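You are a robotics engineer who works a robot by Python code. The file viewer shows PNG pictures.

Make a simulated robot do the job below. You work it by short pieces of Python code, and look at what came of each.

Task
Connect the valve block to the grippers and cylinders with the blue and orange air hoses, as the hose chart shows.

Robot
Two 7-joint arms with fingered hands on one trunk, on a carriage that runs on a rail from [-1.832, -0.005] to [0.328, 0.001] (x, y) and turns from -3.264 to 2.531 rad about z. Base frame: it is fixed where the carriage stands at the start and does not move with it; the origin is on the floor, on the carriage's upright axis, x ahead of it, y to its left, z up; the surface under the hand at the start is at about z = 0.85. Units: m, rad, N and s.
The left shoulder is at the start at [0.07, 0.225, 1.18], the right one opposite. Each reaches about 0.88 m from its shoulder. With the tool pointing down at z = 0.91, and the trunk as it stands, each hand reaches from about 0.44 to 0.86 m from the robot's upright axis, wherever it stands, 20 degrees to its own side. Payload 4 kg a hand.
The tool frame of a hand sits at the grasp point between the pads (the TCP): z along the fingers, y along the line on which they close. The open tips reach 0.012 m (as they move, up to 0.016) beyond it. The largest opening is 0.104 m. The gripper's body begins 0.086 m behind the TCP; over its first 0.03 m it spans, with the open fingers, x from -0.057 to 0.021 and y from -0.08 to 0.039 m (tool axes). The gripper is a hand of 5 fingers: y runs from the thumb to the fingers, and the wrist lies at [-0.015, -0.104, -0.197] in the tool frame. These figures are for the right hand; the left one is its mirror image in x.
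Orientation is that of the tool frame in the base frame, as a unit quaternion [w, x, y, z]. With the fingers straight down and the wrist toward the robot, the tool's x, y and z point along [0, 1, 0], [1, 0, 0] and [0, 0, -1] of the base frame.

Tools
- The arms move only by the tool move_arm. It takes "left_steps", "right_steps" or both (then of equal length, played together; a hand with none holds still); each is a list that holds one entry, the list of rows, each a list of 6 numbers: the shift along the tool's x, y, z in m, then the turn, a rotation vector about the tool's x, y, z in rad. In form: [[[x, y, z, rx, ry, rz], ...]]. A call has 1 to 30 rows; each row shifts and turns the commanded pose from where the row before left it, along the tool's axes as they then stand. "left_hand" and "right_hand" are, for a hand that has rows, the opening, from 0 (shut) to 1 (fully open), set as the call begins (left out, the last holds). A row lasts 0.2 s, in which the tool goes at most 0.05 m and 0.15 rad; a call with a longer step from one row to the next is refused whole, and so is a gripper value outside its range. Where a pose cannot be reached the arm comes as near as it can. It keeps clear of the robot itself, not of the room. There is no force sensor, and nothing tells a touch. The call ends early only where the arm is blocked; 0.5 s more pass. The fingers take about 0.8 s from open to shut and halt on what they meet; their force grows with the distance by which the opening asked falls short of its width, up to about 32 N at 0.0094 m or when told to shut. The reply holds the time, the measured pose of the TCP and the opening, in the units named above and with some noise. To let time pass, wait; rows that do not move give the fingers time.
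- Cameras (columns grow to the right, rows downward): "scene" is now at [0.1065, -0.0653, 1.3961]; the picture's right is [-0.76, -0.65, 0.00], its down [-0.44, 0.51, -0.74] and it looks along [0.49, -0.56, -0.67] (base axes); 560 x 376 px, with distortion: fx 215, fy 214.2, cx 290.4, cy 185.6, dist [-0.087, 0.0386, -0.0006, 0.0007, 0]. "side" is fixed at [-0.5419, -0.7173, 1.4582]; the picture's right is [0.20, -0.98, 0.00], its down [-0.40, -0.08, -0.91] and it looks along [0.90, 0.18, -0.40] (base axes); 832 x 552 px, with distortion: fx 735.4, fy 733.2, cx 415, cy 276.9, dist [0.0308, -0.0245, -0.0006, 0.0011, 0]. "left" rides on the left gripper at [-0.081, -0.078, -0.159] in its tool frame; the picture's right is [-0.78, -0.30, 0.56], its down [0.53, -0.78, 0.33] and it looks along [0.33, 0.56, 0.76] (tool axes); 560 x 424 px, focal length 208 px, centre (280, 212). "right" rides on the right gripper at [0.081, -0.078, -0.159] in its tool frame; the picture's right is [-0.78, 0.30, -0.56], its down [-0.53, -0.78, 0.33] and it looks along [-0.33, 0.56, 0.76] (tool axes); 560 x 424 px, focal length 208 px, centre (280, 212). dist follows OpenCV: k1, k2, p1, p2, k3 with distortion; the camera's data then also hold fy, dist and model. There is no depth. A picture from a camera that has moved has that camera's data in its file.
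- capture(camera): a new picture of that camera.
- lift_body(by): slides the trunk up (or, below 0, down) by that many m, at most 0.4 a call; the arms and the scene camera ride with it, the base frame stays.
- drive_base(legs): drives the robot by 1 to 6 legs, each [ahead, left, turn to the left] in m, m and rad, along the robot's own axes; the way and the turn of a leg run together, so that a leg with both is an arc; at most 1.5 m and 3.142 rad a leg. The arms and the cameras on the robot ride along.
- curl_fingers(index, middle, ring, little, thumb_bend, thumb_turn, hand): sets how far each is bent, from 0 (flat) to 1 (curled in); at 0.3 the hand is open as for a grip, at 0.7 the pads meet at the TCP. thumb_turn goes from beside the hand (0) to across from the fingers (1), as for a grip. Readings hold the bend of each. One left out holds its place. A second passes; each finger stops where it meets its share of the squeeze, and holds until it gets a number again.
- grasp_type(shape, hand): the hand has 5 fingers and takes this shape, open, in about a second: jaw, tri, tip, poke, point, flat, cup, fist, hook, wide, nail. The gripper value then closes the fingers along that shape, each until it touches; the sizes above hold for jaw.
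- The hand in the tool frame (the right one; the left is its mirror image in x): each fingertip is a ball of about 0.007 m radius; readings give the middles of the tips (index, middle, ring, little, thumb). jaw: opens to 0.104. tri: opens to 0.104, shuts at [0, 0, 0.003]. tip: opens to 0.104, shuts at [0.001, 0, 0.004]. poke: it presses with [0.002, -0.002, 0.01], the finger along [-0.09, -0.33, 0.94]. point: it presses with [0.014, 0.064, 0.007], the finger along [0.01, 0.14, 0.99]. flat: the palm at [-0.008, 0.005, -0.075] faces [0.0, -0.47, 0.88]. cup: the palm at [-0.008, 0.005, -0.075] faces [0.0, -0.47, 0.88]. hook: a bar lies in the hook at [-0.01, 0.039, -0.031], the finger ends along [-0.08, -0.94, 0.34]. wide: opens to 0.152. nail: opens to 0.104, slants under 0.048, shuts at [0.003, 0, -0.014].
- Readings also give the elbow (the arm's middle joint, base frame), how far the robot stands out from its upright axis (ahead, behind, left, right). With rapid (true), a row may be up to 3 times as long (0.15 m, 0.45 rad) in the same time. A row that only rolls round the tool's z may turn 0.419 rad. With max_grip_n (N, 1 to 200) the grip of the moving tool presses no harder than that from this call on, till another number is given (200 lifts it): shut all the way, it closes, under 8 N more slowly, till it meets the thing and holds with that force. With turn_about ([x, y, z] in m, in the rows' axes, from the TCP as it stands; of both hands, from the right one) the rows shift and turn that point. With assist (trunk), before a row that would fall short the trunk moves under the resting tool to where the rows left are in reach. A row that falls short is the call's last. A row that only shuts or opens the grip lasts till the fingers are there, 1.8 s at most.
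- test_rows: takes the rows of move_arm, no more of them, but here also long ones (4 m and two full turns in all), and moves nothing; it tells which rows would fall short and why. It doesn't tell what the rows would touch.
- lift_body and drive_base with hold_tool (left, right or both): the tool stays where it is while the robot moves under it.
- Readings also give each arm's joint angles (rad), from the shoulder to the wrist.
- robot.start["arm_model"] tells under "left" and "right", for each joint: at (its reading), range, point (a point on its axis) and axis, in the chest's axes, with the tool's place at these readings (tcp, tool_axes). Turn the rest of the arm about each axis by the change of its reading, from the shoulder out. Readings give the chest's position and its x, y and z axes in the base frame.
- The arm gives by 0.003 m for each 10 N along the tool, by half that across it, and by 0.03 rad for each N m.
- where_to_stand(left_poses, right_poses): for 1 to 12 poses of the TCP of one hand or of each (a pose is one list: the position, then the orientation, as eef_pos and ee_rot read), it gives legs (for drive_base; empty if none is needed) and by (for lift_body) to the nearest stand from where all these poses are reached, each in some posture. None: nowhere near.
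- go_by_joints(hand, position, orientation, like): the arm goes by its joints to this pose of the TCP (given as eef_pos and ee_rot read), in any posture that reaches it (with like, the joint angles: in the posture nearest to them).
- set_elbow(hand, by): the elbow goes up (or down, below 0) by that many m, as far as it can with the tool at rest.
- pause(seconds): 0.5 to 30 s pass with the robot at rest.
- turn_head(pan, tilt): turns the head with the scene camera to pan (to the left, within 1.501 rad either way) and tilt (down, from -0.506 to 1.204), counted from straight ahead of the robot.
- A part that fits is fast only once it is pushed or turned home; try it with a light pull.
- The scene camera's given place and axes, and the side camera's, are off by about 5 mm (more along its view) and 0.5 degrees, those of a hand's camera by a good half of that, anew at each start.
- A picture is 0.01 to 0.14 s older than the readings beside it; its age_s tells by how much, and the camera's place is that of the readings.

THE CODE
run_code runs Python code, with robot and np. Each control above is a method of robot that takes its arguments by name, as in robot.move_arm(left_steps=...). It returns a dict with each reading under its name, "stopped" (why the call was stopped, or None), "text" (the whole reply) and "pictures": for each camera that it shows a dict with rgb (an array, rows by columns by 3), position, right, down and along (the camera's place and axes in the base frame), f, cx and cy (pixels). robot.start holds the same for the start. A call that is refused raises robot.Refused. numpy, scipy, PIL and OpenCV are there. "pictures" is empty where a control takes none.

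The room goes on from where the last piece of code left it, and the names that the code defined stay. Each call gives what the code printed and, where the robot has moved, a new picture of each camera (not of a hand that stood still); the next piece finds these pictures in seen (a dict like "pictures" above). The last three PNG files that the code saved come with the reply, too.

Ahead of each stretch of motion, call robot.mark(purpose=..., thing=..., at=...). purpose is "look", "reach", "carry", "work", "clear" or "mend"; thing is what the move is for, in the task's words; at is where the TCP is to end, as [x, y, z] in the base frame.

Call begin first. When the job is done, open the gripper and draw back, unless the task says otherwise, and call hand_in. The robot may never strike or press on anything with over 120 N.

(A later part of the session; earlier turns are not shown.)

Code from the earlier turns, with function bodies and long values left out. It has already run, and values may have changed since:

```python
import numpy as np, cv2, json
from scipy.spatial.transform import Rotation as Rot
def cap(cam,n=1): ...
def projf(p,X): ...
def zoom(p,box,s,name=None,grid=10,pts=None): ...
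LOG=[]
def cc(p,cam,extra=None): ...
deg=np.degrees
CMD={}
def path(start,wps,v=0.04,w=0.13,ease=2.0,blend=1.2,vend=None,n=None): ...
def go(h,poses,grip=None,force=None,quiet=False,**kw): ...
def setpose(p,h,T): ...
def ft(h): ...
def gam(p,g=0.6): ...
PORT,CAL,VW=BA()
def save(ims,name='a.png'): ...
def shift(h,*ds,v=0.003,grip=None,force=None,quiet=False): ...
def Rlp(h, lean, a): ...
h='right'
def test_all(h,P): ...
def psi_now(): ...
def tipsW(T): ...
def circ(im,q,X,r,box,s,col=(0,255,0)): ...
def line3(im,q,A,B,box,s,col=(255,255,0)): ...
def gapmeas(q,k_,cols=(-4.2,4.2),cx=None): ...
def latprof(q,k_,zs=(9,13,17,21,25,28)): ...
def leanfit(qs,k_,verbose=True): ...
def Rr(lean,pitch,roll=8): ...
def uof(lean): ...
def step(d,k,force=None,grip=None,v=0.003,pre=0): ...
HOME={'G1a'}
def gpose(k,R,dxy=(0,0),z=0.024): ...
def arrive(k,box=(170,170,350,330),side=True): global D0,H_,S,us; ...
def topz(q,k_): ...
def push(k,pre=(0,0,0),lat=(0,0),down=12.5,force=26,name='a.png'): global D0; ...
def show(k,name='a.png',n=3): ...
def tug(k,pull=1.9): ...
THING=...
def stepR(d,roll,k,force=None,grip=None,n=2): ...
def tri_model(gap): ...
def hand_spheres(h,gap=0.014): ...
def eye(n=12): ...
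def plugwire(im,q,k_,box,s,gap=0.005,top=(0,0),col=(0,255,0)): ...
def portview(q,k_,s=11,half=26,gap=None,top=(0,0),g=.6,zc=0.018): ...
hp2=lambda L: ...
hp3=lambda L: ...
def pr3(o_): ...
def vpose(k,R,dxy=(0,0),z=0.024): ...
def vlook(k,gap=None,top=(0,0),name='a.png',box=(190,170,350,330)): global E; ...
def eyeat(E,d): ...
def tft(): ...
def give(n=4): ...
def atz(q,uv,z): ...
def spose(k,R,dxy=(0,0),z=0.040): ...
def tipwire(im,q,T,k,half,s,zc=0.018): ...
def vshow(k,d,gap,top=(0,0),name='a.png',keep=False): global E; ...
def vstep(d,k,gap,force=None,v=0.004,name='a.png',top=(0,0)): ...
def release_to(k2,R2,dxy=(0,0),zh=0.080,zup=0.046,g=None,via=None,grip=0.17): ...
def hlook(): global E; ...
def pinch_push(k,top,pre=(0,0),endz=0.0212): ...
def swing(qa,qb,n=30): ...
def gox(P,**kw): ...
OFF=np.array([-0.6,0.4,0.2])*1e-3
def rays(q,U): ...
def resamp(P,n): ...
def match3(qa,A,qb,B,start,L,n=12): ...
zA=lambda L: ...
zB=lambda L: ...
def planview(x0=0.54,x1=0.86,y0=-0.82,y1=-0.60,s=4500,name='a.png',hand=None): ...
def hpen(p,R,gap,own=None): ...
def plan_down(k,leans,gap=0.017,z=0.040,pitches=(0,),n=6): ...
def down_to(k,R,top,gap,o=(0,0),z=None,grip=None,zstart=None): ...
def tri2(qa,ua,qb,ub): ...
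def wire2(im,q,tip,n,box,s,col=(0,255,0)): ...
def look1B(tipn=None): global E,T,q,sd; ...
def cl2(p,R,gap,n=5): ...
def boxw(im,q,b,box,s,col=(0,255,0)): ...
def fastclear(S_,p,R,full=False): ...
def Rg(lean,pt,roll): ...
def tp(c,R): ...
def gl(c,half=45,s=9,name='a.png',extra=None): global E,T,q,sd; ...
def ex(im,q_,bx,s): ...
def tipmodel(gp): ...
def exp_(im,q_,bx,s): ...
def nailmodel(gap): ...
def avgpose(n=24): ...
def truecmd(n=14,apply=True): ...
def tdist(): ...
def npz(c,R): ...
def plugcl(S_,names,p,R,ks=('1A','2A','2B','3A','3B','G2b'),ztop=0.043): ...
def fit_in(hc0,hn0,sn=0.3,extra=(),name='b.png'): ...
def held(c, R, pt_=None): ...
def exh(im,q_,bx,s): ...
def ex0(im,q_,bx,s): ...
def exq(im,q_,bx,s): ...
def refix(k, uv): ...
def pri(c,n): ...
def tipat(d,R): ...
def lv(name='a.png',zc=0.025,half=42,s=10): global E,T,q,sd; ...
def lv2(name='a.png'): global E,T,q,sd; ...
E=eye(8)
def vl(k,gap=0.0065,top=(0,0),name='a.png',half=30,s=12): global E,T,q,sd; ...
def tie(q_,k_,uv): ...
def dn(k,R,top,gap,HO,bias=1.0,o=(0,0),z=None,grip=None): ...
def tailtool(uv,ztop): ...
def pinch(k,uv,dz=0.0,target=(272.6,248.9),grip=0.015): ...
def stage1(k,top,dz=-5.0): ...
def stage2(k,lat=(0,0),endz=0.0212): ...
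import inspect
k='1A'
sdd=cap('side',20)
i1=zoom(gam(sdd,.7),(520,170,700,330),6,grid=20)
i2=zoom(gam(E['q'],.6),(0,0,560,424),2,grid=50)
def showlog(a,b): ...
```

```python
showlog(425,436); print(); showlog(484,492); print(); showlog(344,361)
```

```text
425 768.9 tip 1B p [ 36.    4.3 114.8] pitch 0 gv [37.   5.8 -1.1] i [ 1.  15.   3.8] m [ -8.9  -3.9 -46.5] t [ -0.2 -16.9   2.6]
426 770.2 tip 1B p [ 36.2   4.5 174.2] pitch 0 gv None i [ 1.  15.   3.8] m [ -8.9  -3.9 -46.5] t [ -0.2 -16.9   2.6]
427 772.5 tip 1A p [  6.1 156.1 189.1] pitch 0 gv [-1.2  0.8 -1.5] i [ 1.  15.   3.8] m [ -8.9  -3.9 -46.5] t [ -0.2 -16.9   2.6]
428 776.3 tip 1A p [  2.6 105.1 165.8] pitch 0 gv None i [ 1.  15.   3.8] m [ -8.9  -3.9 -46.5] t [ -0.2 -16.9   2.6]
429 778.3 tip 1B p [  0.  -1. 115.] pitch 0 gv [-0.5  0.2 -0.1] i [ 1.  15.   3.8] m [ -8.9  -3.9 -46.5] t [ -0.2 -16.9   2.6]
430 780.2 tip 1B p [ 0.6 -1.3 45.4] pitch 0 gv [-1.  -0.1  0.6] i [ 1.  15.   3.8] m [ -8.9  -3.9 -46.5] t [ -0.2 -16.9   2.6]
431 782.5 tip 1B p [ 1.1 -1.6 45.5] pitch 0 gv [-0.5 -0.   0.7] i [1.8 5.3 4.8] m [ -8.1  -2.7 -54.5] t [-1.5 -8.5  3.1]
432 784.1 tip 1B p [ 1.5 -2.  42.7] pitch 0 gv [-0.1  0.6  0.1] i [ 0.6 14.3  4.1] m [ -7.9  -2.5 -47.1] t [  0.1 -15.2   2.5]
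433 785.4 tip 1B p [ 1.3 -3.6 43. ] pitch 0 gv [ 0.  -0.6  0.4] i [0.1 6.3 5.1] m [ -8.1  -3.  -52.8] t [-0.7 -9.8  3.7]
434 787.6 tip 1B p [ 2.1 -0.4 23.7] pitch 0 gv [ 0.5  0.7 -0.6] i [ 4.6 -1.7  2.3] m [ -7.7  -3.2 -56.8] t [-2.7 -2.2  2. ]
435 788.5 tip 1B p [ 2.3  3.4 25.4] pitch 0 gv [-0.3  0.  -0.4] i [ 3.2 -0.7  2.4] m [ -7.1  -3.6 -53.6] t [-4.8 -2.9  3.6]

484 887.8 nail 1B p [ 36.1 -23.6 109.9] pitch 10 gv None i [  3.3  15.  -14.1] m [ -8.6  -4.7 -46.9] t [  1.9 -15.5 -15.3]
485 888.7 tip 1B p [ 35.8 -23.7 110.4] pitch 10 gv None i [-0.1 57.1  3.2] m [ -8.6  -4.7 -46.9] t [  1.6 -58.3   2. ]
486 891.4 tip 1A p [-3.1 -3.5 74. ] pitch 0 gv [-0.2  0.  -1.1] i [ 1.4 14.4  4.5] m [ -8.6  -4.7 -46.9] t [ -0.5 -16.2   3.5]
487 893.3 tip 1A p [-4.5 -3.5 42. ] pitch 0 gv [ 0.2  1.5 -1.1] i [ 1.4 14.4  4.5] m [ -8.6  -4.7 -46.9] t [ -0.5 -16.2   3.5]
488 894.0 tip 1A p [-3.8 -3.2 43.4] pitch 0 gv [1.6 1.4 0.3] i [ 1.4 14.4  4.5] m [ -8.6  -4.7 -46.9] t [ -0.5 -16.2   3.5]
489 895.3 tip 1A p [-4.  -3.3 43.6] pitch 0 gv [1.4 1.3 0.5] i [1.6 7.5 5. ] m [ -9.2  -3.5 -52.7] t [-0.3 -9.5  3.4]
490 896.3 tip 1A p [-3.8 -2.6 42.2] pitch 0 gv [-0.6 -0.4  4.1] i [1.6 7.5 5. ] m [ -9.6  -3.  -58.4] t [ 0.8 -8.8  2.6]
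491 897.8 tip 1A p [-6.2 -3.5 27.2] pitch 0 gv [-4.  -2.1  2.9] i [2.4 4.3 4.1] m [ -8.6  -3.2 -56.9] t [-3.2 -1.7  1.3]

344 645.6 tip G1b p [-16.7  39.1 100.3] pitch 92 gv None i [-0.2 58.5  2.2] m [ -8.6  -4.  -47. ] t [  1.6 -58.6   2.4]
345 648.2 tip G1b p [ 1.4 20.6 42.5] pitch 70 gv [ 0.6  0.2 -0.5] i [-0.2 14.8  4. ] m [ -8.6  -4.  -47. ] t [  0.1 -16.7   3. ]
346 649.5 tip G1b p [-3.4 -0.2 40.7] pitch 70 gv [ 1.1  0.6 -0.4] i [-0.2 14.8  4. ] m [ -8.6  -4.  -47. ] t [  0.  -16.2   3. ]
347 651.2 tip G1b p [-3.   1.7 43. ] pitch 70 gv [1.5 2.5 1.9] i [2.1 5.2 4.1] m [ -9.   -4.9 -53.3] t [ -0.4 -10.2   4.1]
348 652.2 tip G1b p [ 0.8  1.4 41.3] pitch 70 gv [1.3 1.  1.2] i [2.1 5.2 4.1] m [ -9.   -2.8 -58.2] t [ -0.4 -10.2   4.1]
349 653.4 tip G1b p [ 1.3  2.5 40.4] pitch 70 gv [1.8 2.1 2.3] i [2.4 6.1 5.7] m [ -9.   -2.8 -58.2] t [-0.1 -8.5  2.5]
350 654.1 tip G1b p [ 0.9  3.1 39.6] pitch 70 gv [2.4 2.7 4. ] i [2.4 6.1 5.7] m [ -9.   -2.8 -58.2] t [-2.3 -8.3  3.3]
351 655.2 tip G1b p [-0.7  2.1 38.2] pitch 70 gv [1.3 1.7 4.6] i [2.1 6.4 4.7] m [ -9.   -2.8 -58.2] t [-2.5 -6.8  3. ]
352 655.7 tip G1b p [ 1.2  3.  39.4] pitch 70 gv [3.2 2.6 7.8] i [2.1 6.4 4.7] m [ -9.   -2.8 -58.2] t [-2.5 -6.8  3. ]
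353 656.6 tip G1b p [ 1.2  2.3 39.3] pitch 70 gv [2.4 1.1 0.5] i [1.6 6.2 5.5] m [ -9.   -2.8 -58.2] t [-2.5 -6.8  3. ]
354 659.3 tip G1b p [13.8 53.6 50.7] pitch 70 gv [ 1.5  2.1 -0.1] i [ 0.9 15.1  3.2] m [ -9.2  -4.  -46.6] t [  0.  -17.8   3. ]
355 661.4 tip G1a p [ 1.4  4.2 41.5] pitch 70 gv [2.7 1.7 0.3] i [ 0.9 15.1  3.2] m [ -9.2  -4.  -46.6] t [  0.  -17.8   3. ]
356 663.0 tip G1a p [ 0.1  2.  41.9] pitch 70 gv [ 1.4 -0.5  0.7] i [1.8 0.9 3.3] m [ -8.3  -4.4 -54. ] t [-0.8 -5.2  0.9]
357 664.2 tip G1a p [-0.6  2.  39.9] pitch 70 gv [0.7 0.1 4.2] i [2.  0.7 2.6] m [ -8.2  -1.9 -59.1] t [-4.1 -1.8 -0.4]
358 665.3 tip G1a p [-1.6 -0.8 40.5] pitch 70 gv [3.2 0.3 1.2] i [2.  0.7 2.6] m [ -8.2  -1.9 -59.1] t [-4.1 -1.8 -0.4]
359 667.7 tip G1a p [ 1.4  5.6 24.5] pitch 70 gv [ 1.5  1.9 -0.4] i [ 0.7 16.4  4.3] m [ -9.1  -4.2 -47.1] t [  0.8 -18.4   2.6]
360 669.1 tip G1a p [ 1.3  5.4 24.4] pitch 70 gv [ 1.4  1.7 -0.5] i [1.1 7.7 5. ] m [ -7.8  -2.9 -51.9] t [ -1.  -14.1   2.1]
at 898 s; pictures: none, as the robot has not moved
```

```python
for i in list(range(15,44))+list(range(392,401))+list(range(436,454)):
    e=LOG[i]; f=np.array(e['right_fingertips'])*1e3
    print(i,e['t'],e['right_shape'],'gap',e['right_finger_gap'],'bend',e['right_bend'],'i',f[0],'m',f[1],'t',f[4])
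print(LOG[489]['text'][:1500])
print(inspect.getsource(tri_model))
```

```text
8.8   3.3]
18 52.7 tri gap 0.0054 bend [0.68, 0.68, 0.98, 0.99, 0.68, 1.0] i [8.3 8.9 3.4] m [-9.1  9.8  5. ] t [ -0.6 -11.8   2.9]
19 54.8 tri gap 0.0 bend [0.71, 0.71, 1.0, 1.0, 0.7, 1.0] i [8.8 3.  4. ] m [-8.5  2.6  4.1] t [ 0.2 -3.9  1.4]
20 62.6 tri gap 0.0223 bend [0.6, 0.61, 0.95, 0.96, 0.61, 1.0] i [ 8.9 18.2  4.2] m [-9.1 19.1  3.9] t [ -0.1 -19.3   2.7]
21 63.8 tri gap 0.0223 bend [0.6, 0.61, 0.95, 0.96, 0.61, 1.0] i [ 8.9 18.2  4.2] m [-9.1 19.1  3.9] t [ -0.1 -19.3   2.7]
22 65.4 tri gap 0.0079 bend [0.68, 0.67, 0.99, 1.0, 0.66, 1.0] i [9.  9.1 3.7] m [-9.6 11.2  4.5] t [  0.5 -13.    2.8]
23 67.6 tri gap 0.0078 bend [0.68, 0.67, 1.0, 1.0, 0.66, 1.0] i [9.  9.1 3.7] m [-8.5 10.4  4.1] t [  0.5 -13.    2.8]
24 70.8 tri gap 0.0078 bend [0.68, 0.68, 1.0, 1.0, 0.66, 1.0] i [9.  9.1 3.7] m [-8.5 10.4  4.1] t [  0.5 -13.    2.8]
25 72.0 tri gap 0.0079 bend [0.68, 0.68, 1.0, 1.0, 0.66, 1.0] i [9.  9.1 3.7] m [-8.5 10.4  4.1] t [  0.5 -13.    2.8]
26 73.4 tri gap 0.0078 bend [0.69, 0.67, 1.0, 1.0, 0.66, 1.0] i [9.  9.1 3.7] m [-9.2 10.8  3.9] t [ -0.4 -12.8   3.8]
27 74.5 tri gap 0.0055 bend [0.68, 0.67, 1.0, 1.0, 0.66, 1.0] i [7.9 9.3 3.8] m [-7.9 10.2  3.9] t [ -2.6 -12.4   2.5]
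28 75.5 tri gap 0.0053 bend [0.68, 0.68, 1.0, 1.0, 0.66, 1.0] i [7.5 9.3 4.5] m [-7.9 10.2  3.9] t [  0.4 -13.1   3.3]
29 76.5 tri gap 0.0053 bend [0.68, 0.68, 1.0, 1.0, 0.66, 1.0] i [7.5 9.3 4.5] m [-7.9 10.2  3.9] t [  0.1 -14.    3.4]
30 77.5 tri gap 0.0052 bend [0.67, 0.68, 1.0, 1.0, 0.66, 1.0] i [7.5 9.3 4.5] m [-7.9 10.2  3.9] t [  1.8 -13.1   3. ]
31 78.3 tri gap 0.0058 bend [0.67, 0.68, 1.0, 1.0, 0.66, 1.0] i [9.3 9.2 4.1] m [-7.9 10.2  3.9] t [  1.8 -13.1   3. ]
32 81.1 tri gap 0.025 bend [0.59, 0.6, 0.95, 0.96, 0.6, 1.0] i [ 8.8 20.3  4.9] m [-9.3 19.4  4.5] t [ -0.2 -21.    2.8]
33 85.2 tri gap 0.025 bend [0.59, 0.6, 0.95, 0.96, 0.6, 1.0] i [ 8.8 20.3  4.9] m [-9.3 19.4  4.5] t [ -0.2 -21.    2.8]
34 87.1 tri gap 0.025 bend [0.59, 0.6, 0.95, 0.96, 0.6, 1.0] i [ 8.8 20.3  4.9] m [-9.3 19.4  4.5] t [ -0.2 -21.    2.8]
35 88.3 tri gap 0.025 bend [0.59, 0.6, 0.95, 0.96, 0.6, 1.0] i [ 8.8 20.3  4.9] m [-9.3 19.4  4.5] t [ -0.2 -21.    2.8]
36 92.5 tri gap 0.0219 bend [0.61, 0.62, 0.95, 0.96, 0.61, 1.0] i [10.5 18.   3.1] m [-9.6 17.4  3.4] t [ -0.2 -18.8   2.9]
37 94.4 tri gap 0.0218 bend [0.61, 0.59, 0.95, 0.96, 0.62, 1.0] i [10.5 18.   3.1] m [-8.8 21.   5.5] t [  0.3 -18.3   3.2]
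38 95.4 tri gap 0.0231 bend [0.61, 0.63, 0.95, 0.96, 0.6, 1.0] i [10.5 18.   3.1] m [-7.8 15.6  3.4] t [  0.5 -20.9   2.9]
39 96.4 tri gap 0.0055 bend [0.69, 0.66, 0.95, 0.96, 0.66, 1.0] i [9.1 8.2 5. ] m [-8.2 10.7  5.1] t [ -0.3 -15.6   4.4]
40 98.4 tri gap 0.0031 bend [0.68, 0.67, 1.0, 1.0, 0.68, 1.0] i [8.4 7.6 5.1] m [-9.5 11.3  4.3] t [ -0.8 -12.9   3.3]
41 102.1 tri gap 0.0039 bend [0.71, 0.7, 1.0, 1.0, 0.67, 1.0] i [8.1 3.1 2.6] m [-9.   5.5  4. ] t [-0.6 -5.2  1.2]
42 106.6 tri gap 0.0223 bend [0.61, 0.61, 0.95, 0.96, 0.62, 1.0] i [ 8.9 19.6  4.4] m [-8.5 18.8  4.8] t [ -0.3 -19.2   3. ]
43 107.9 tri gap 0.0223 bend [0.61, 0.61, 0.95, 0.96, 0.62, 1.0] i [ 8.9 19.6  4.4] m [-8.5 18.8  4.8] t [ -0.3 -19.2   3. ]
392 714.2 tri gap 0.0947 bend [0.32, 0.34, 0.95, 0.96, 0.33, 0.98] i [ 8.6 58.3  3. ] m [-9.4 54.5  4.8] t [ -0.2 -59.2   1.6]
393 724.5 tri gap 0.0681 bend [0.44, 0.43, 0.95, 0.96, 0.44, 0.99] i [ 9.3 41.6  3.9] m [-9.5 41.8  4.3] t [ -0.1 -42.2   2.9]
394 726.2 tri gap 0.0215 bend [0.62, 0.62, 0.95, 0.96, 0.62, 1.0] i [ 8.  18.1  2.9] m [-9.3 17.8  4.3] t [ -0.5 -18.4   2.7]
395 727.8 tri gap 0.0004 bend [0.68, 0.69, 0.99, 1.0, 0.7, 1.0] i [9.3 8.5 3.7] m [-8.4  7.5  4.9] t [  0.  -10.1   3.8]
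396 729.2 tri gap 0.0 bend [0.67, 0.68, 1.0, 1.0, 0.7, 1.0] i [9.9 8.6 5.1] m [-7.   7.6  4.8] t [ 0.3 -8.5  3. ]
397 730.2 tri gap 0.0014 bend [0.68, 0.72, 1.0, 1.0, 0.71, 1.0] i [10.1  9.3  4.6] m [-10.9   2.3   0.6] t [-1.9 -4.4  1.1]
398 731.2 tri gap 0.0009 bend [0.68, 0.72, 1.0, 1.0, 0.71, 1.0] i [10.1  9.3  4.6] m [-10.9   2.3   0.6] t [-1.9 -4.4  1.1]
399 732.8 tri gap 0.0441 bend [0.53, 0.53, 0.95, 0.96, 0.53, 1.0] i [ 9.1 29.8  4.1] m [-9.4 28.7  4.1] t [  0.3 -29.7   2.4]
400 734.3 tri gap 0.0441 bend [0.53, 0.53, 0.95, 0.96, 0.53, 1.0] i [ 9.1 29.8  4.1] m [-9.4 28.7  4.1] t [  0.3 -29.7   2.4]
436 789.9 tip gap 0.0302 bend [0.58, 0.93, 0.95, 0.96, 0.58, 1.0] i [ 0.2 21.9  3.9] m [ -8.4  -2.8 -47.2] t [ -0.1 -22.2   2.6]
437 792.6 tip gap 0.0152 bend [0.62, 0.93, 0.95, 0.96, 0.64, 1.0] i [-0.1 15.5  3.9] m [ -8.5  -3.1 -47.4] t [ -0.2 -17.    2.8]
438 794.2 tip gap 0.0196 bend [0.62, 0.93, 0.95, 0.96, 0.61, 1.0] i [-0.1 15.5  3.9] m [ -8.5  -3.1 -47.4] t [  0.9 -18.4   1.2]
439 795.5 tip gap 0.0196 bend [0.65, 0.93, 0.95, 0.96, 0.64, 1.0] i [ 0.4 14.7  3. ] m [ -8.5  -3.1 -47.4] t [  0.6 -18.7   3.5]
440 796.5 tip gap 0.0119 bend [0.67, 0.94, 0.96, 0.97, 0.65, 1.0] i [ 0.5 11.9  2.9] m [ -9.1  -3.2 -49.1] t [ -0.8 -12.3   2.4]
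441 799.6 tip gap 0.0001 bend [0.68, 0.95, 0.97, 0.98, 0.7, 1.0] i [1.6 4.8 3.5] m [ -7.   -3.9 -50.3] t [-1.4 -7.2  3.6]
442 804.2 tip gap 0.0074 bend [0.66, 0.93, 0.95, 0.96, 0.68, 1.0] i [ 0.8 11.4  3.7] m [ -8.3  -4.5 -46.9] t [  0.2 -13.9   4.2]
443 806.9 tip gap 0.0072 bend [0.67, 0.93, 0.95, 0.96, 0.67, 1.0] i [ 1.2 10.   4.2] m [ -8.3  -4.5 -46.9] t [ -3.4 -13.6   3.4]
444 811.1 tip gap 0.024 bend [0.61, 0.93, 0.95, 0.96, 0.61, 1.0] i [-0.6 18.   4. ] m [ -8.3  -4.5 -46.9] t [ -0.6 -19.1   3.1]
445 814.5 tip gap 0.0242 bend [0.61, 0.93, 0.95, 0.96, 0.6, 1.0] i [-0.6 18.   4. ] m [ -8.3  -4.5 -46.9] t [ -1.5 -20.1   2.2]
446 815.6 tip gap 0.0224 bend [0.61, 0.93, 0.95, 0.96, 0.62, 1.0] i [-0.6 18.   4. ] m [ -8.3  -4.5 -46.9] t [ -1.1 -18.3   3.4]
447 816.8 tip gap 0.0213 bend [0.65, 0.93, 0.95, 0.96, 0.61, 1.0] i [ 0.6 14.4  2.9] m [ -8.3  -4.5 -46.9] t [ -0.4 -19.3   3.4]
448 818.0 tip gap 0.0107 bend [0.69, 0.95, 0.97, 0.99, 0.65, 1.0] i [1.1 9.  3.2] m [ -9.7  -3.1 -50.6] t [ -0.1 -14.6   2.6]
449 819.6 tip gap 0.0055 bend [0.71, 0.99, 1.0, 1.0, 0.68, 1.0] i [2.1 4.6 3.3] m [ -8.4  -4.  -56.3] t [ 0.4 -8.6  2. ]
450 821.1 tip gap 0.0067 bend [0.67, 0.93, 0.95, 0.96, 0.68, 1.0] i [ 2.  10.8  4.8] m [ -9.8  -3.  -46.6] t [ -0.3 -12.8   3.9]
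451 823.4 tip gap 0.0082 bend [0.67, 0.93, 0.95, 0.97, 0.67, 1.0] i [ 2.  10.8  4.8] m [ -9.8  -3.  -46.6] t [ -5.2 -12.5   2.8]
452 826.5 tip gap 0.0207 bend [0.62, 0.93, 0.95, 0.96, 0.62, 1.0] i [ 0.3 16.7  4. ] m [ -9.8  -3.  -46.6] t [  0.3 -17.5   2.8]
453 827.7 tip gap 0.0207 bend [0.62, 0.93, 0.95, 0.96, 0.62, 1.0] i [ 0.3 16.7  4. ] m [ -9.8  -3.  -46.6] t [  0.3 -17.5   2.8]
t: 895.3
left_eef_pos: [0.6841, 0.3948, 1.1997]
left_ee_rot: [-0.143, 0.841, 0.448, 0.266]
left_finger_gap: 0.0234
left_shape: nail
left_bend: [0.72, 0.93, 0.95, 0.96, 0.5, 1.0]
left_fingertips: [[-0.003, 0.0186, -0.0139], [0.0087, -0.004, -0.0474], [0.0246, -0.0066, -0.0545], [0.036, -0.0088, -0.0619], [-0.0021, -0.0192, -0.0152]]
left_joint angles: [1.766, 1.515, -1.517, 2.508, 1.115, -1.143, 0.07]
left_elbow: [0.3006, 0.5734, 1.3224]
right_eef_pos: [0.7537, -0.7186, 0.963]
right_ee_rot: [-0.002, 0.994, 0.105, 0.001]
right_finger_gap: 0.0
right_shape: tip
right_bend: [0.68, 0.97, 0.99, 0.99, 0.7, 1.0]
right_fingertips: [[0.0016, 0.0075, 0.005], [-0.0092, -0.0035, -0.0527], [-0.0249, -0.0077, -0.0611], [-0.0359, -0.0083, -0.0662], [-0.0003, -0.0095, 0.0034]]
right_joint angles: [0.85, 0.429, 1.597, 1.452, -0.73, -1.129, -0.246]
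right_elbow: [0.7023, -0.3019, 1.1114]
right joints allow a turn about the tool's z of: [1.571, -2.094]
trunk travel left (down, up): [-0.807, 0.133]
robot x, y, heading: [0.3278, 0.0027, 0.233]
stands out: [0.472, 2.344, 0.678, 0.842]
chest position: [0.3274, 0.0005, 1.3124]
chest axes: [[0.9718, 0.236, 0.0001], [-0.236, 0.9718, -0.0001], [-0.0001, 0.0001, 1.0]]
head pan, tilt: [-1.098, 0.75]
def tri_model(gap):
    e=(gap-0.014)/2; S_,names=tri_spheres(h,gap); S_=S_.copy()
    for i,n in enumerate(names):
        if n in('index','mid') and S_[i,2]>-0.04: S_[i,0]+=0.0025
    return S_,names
at 898 s; pictures: none, as the robot has not moved
```

```python
robot.mark(purpose='clear',thing=THING['1A'],at=[float(x) for x in PORT['1A']+[-0.008,-0.004,0.105]])
shift(h,(-5.0,-3.5,2.5),v=0.005,quiet=True); print(give(0)[0].round(1)); ft(h)
vl('1A',0.0,(0,0),half=30,s=12)
```

```text
[ 1.   0.4 -0. ]
 tips idx [2.9 2.8 3.9] mid [ -9.1  -3.  -58.6] thumb [-3.6 -1.6  1.2] bend [0.7, 1.0, 1.0, 1.0, 0.7, 1.0]
 give [ 1.   0.4 -0. ] tips [[-3.9, -6.5, 23.1], [-11.2, -3.5, 25.8]]
at 899 s; pictures: scene, side, a.png
```

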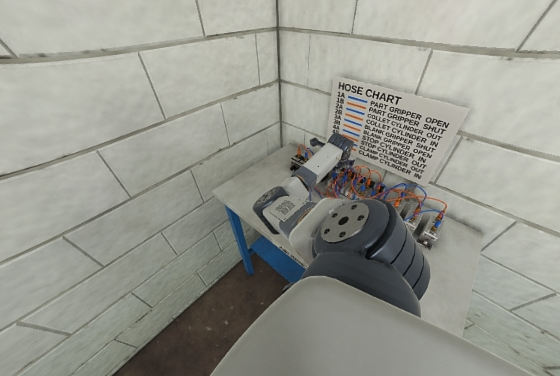

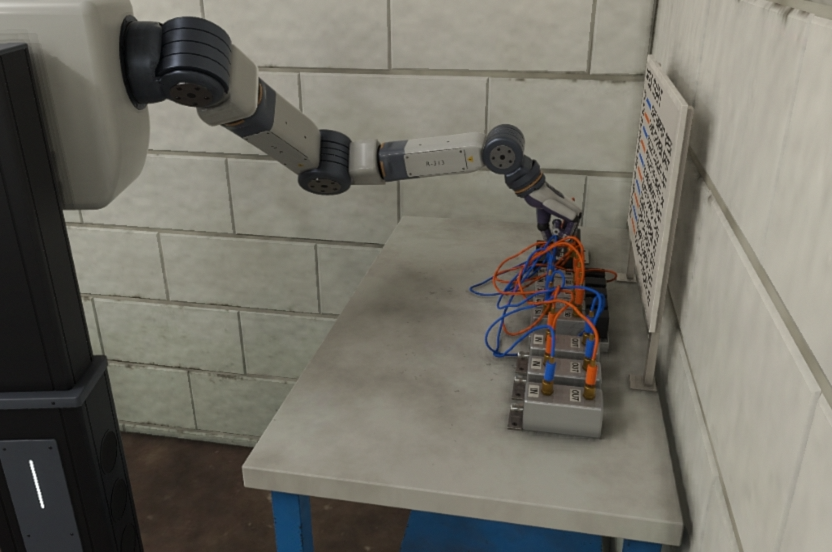

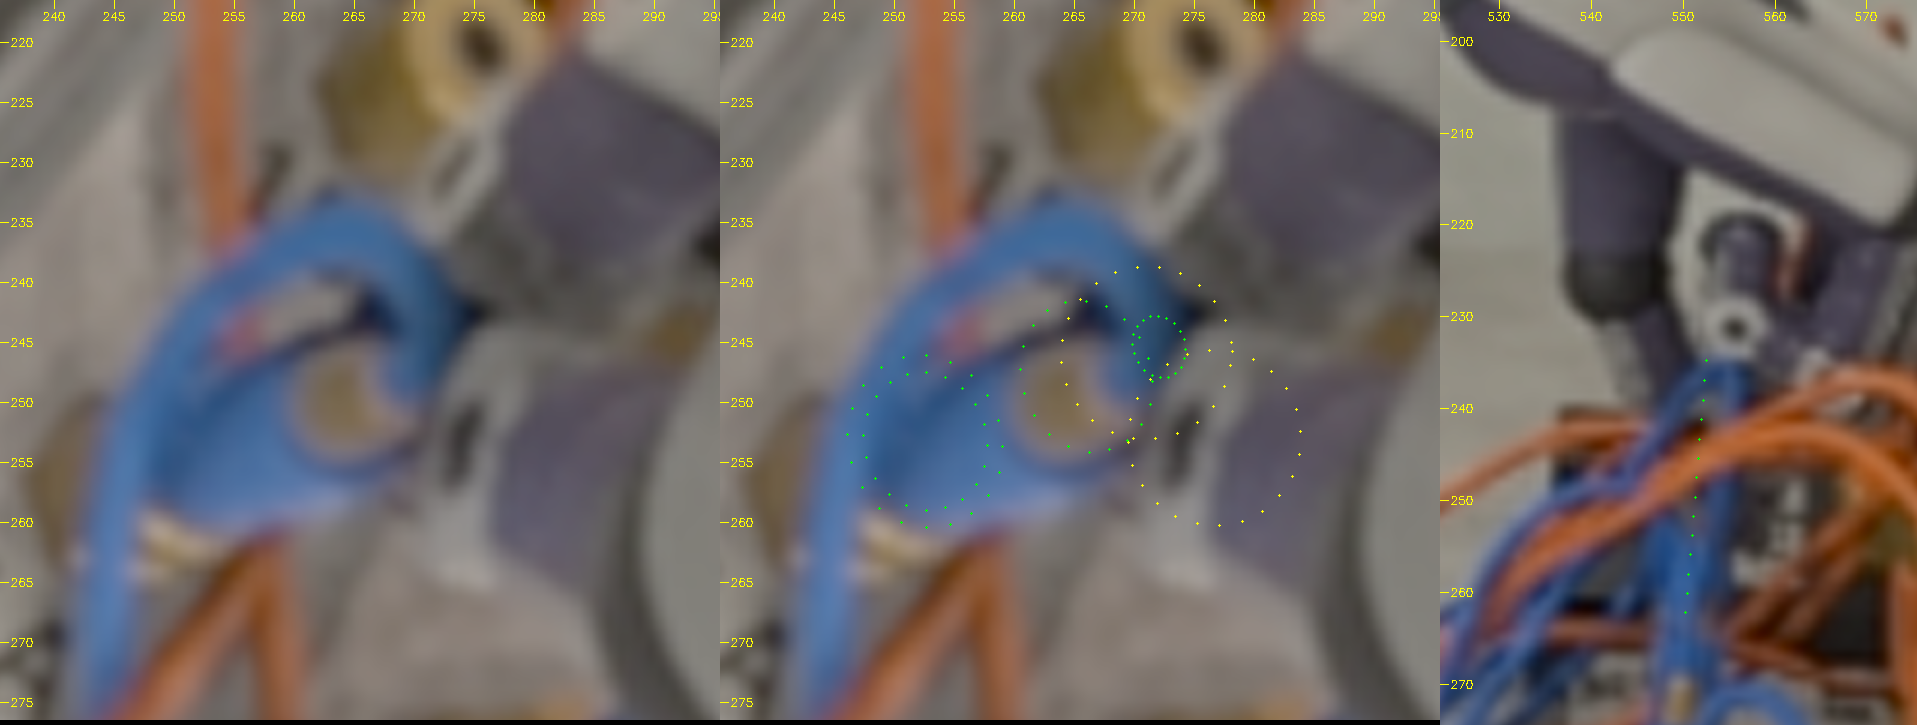

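```python
E=eye(30); g=give(0)[0]; T=(CMD[h][0]+OFF+g*0.5e-3,CMD[h][1]); q=cc(setpose(E['pc'],h,T),h)
bx=(230,205,290,275); i0=zoom(gam(q,.5),bx,12,grid=5)
print(projf(q,PORT['1B']),projf(q,PORT['1A']))
q2,d=tie(q,'1B',(276.2,220.4)); i1=i0.copy(); plugwire(i1,q2,'1A',bx,12,0.0,(0,0)); circ(i1,q2,PORT['1B'],0.007,bx,12,(255,0,0))
i2=i0.copy(); plugwire(i2,q2,'1A',bx,12,0.006,(3,0))
save([i0,i1,i2],'a.png')
```

```text
[[275.7933 219.5353]] [[252.6664 253.1845]]
 tie [ 1.  -0.5  0. ]
at 899 s; pictures: none, as the robot has not moved
```

View /workdir/runs/start0/a.png

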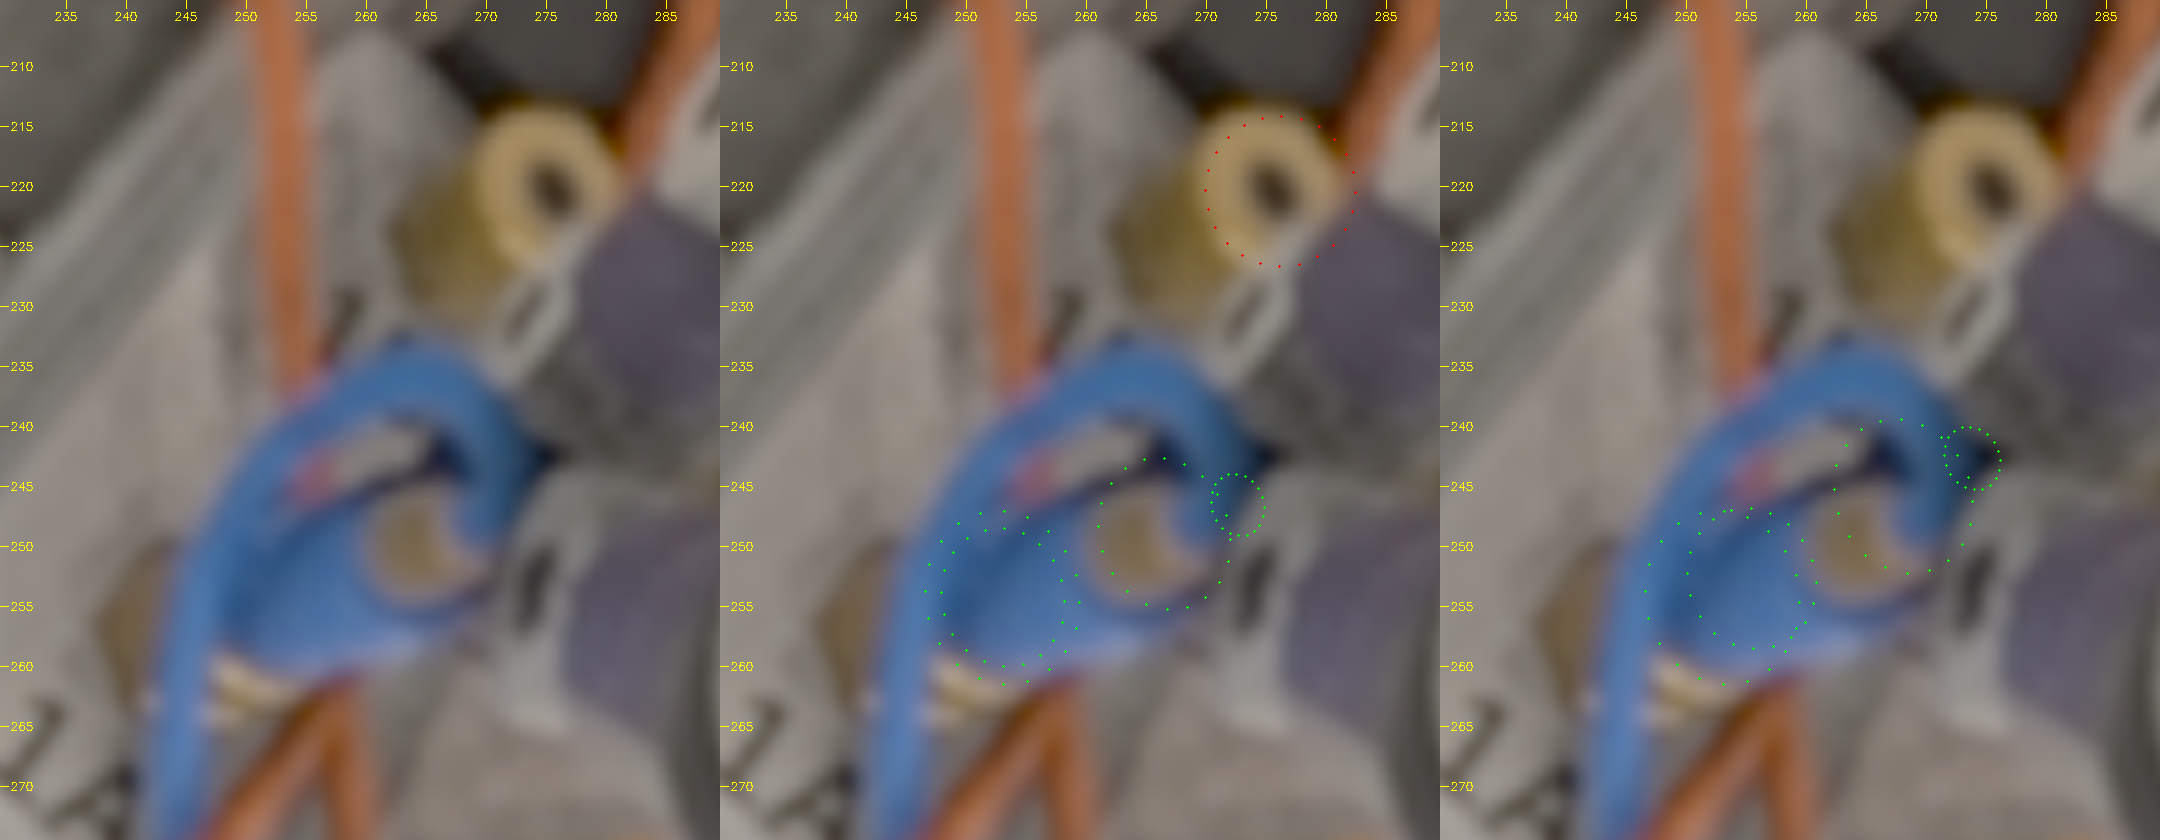

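```python
HOME.append('1A') if isinstance(HOME,list) else HOME.add('1A')
print(HOME)
p0,R0=CMD[h]; R2=Rlp(h,45,0)
hov=spose('2A',R2,(0,-15),0.115)
P=[(p0+[-0.001,0,0.001],R0)]+path((p0+[-0.001,0,0.001],R0),[(p0+[-0.002,0,0.060],R0,0.018),(hov,R2,0.022)],ease=1.4)
print(test_all(h,P)[:300])
robot.mark(purpose='reach',thing=THING['2A']+', to press it home',at=[float(x) for x in hov])
gox(P,grip=0.2,force=200)
E=eye(16); q=cc(setpose(E['pc'],h,(CMD[h][0]+OFF,CMD[h][1])),h); qA=q
save([zoom(gam(q,.55),(130,150,400,400),5,grid=20)],'a.png')
sdd=cc(cap('side',30),'side',VW['side']); save([zoom(gam(sdd,.7),(465,220,625,380),7,grid=10)],'b.png')
```

```text
{'G1b', 'G2b', 'G1a', 'G2a', '1A'}
every row is in reach
right fingertips at the last pose, as now bent (base frame): [[0.719, -0.731, 1.033], [0.706, -0.736, 1.096], [0.694, -0.746, 1.102], [0.684, -0.753, 1.107], [0.712, -0.733, 1.036]]
t=901.7 right at [ 0.7157 -0.7316  1.0383] meas-cmd [1.3124 0.3598 0.9085] [-0.3   0.12  0.03] fk-cmd [0.2 0.6 1.1] gap 0.0218 q [0.812, 0.637, 1.599, 1.52, -0.374, -1.557, -0.916] elbow [0.6847, -0.3715, 1.1294] chest z 1.3121
at 902 s; pictures: scene, right, side, a.png, b.png
```

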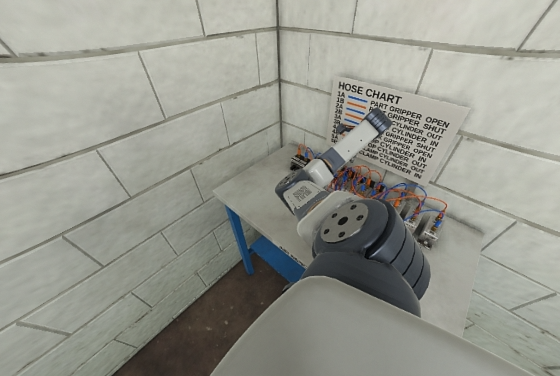

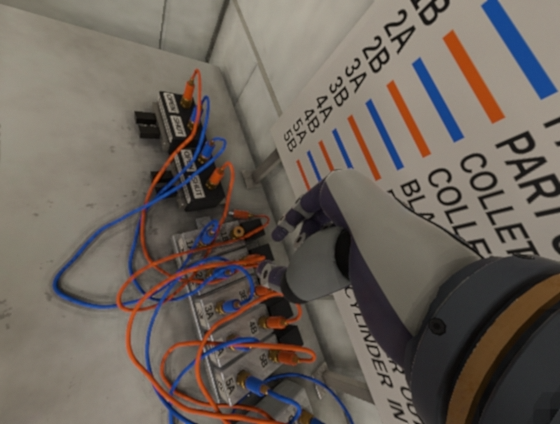

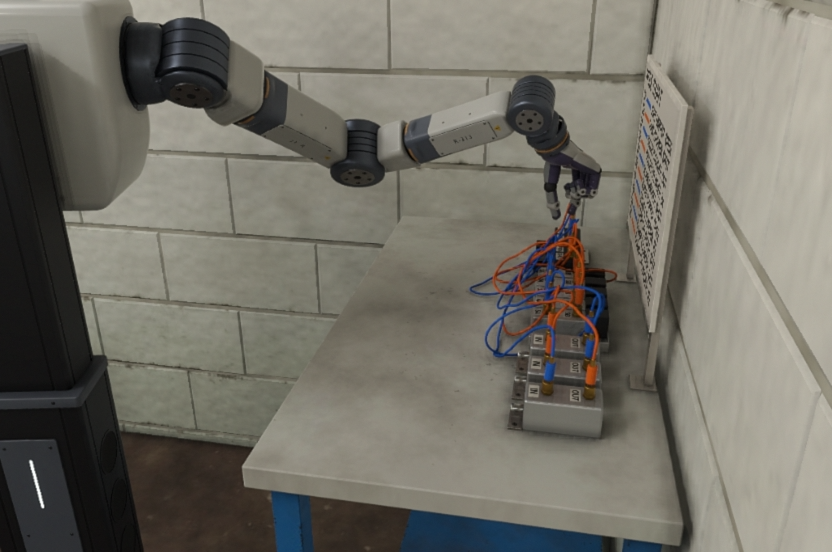

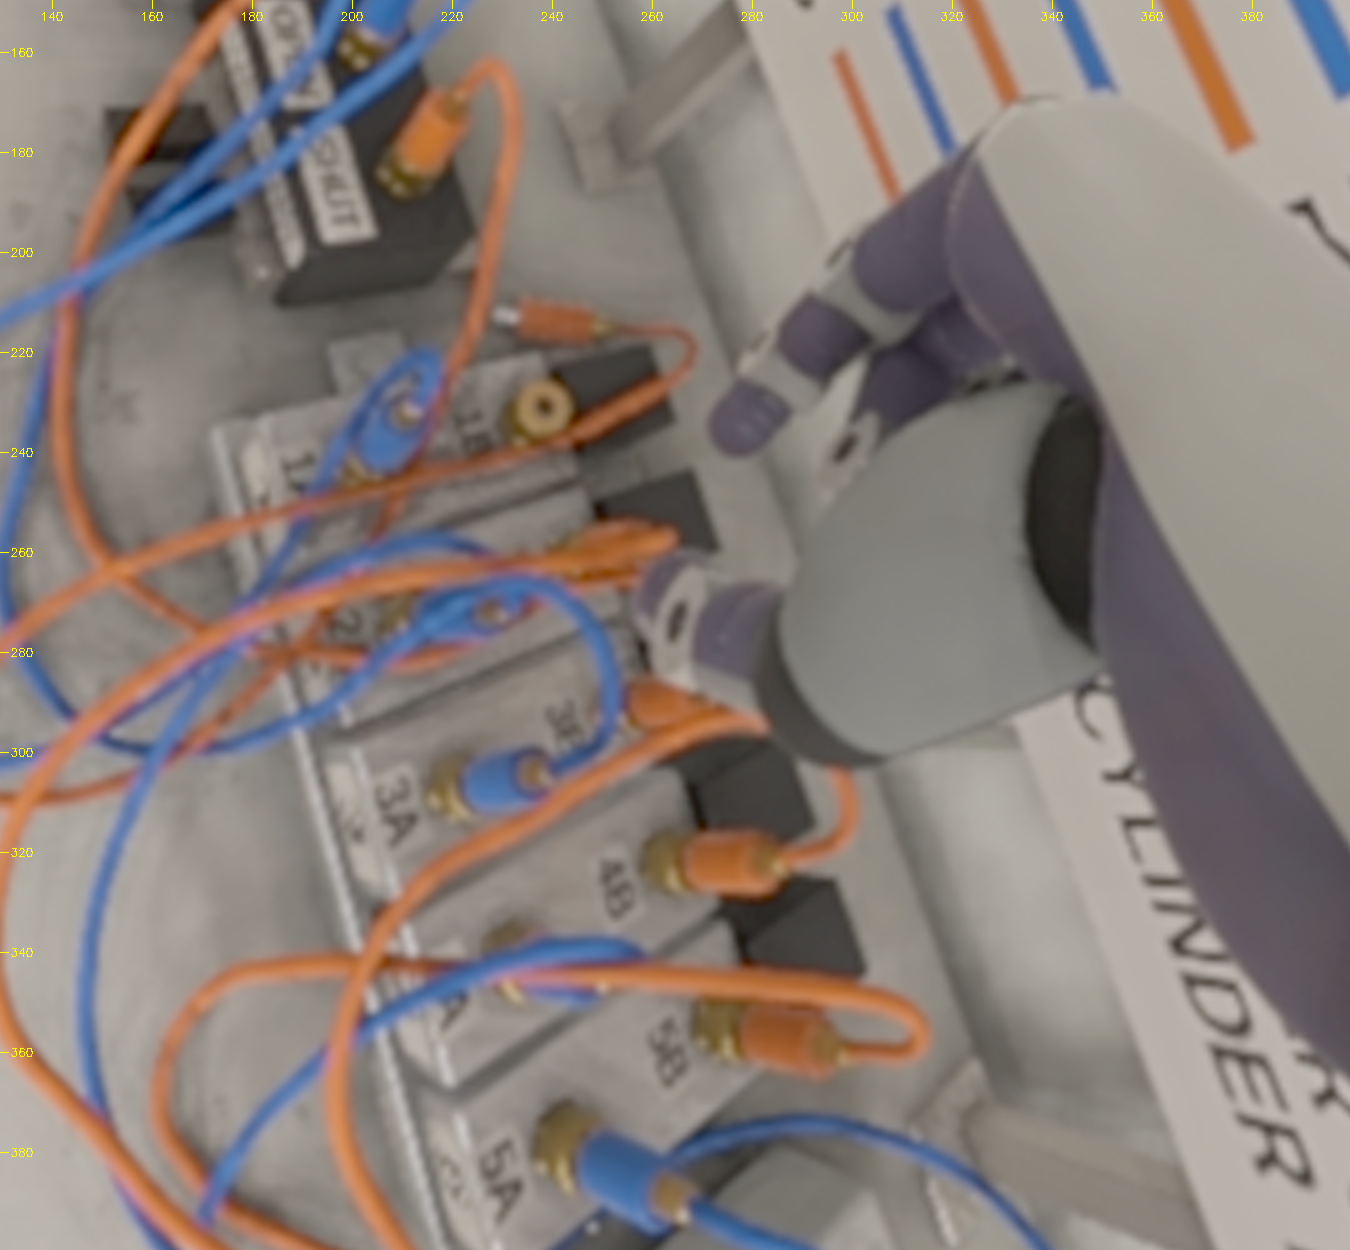

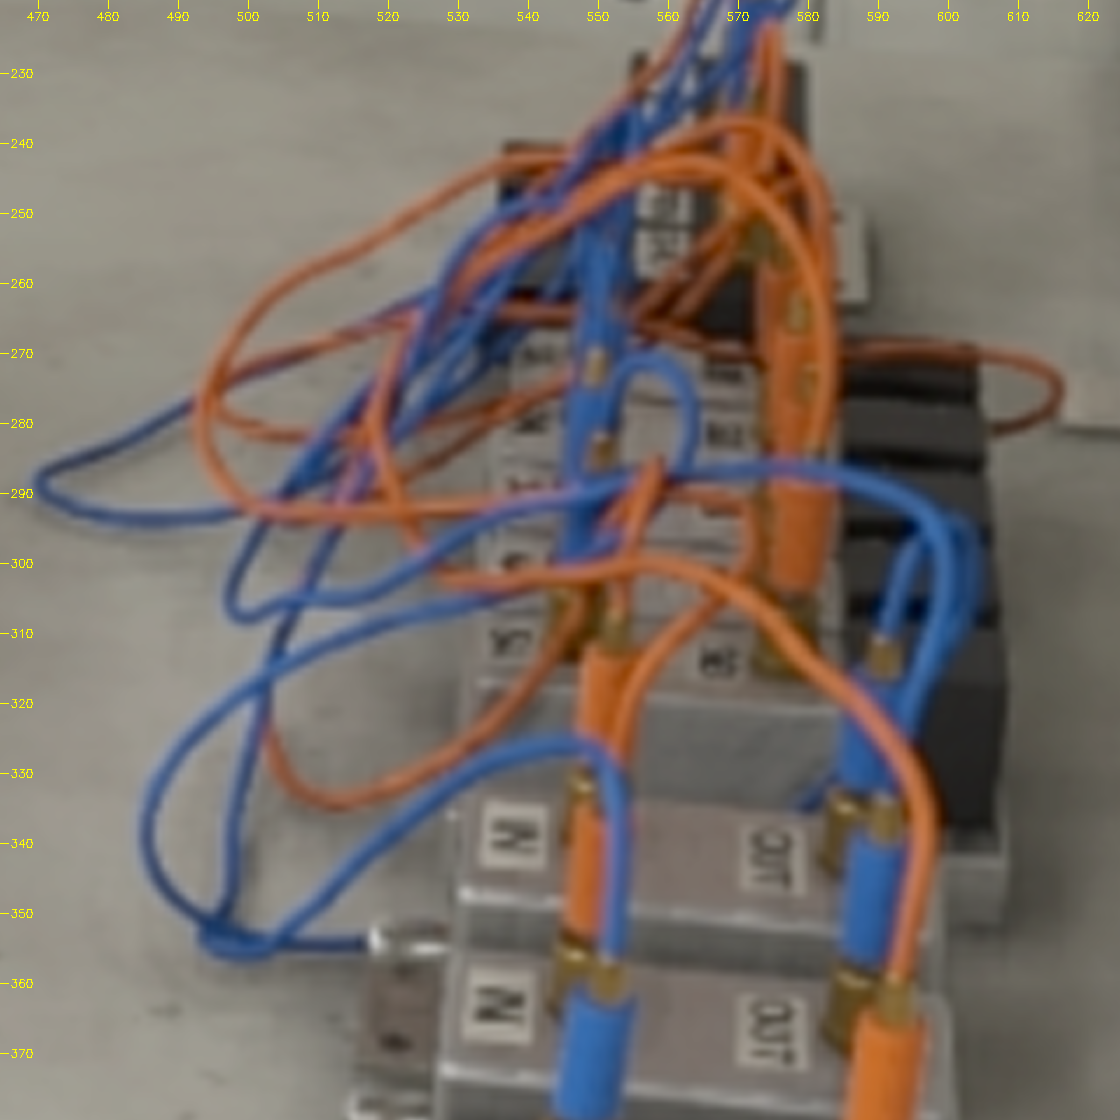

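```python
qP=q2
def marks(im,q_,bx,s,ks):
    for kk in ks:
        a,b=projf(q_,PORT[kk]+[0,0,0.042])[0]; pt=(int((a-bx[0]+.5)*s),int((b-bx[1]+.5)*s)); cv2.drawMarker(im,pt,(0,255,0),cv2.MARKER_CROSS,9,1); cv2.putText(im,kk,(pt[0]+6,pt[1]-6),0,.45,(0,255,0),1)
    return im
KS=['2A','2B','3A','3B','4A','4B','5A','5B']
bx=(200,250,420,424); save([marks(zoom(gam(qP,.55),bx,7,grid=10),qP,bx,7,KS)],'a.png')
bx=(170,240,290,330); save([marks(zoom(gam(qA,.55),bx,12,grid=10),qA,bx,12,KS)],'b.png')
bx=(485,225,605,320); save([marks(zoom(gam(sdd,.7),bx,12,grid=10),sdd,bx,12,KS)],'c.png')
print(qP['position'],qA['position'])
```

```text
[ 0.81   -0.6292  1.1023] [ 0.7135 -0.6233  1.1935]
at 902 s; pictures: a.png, b.png, c.png
```

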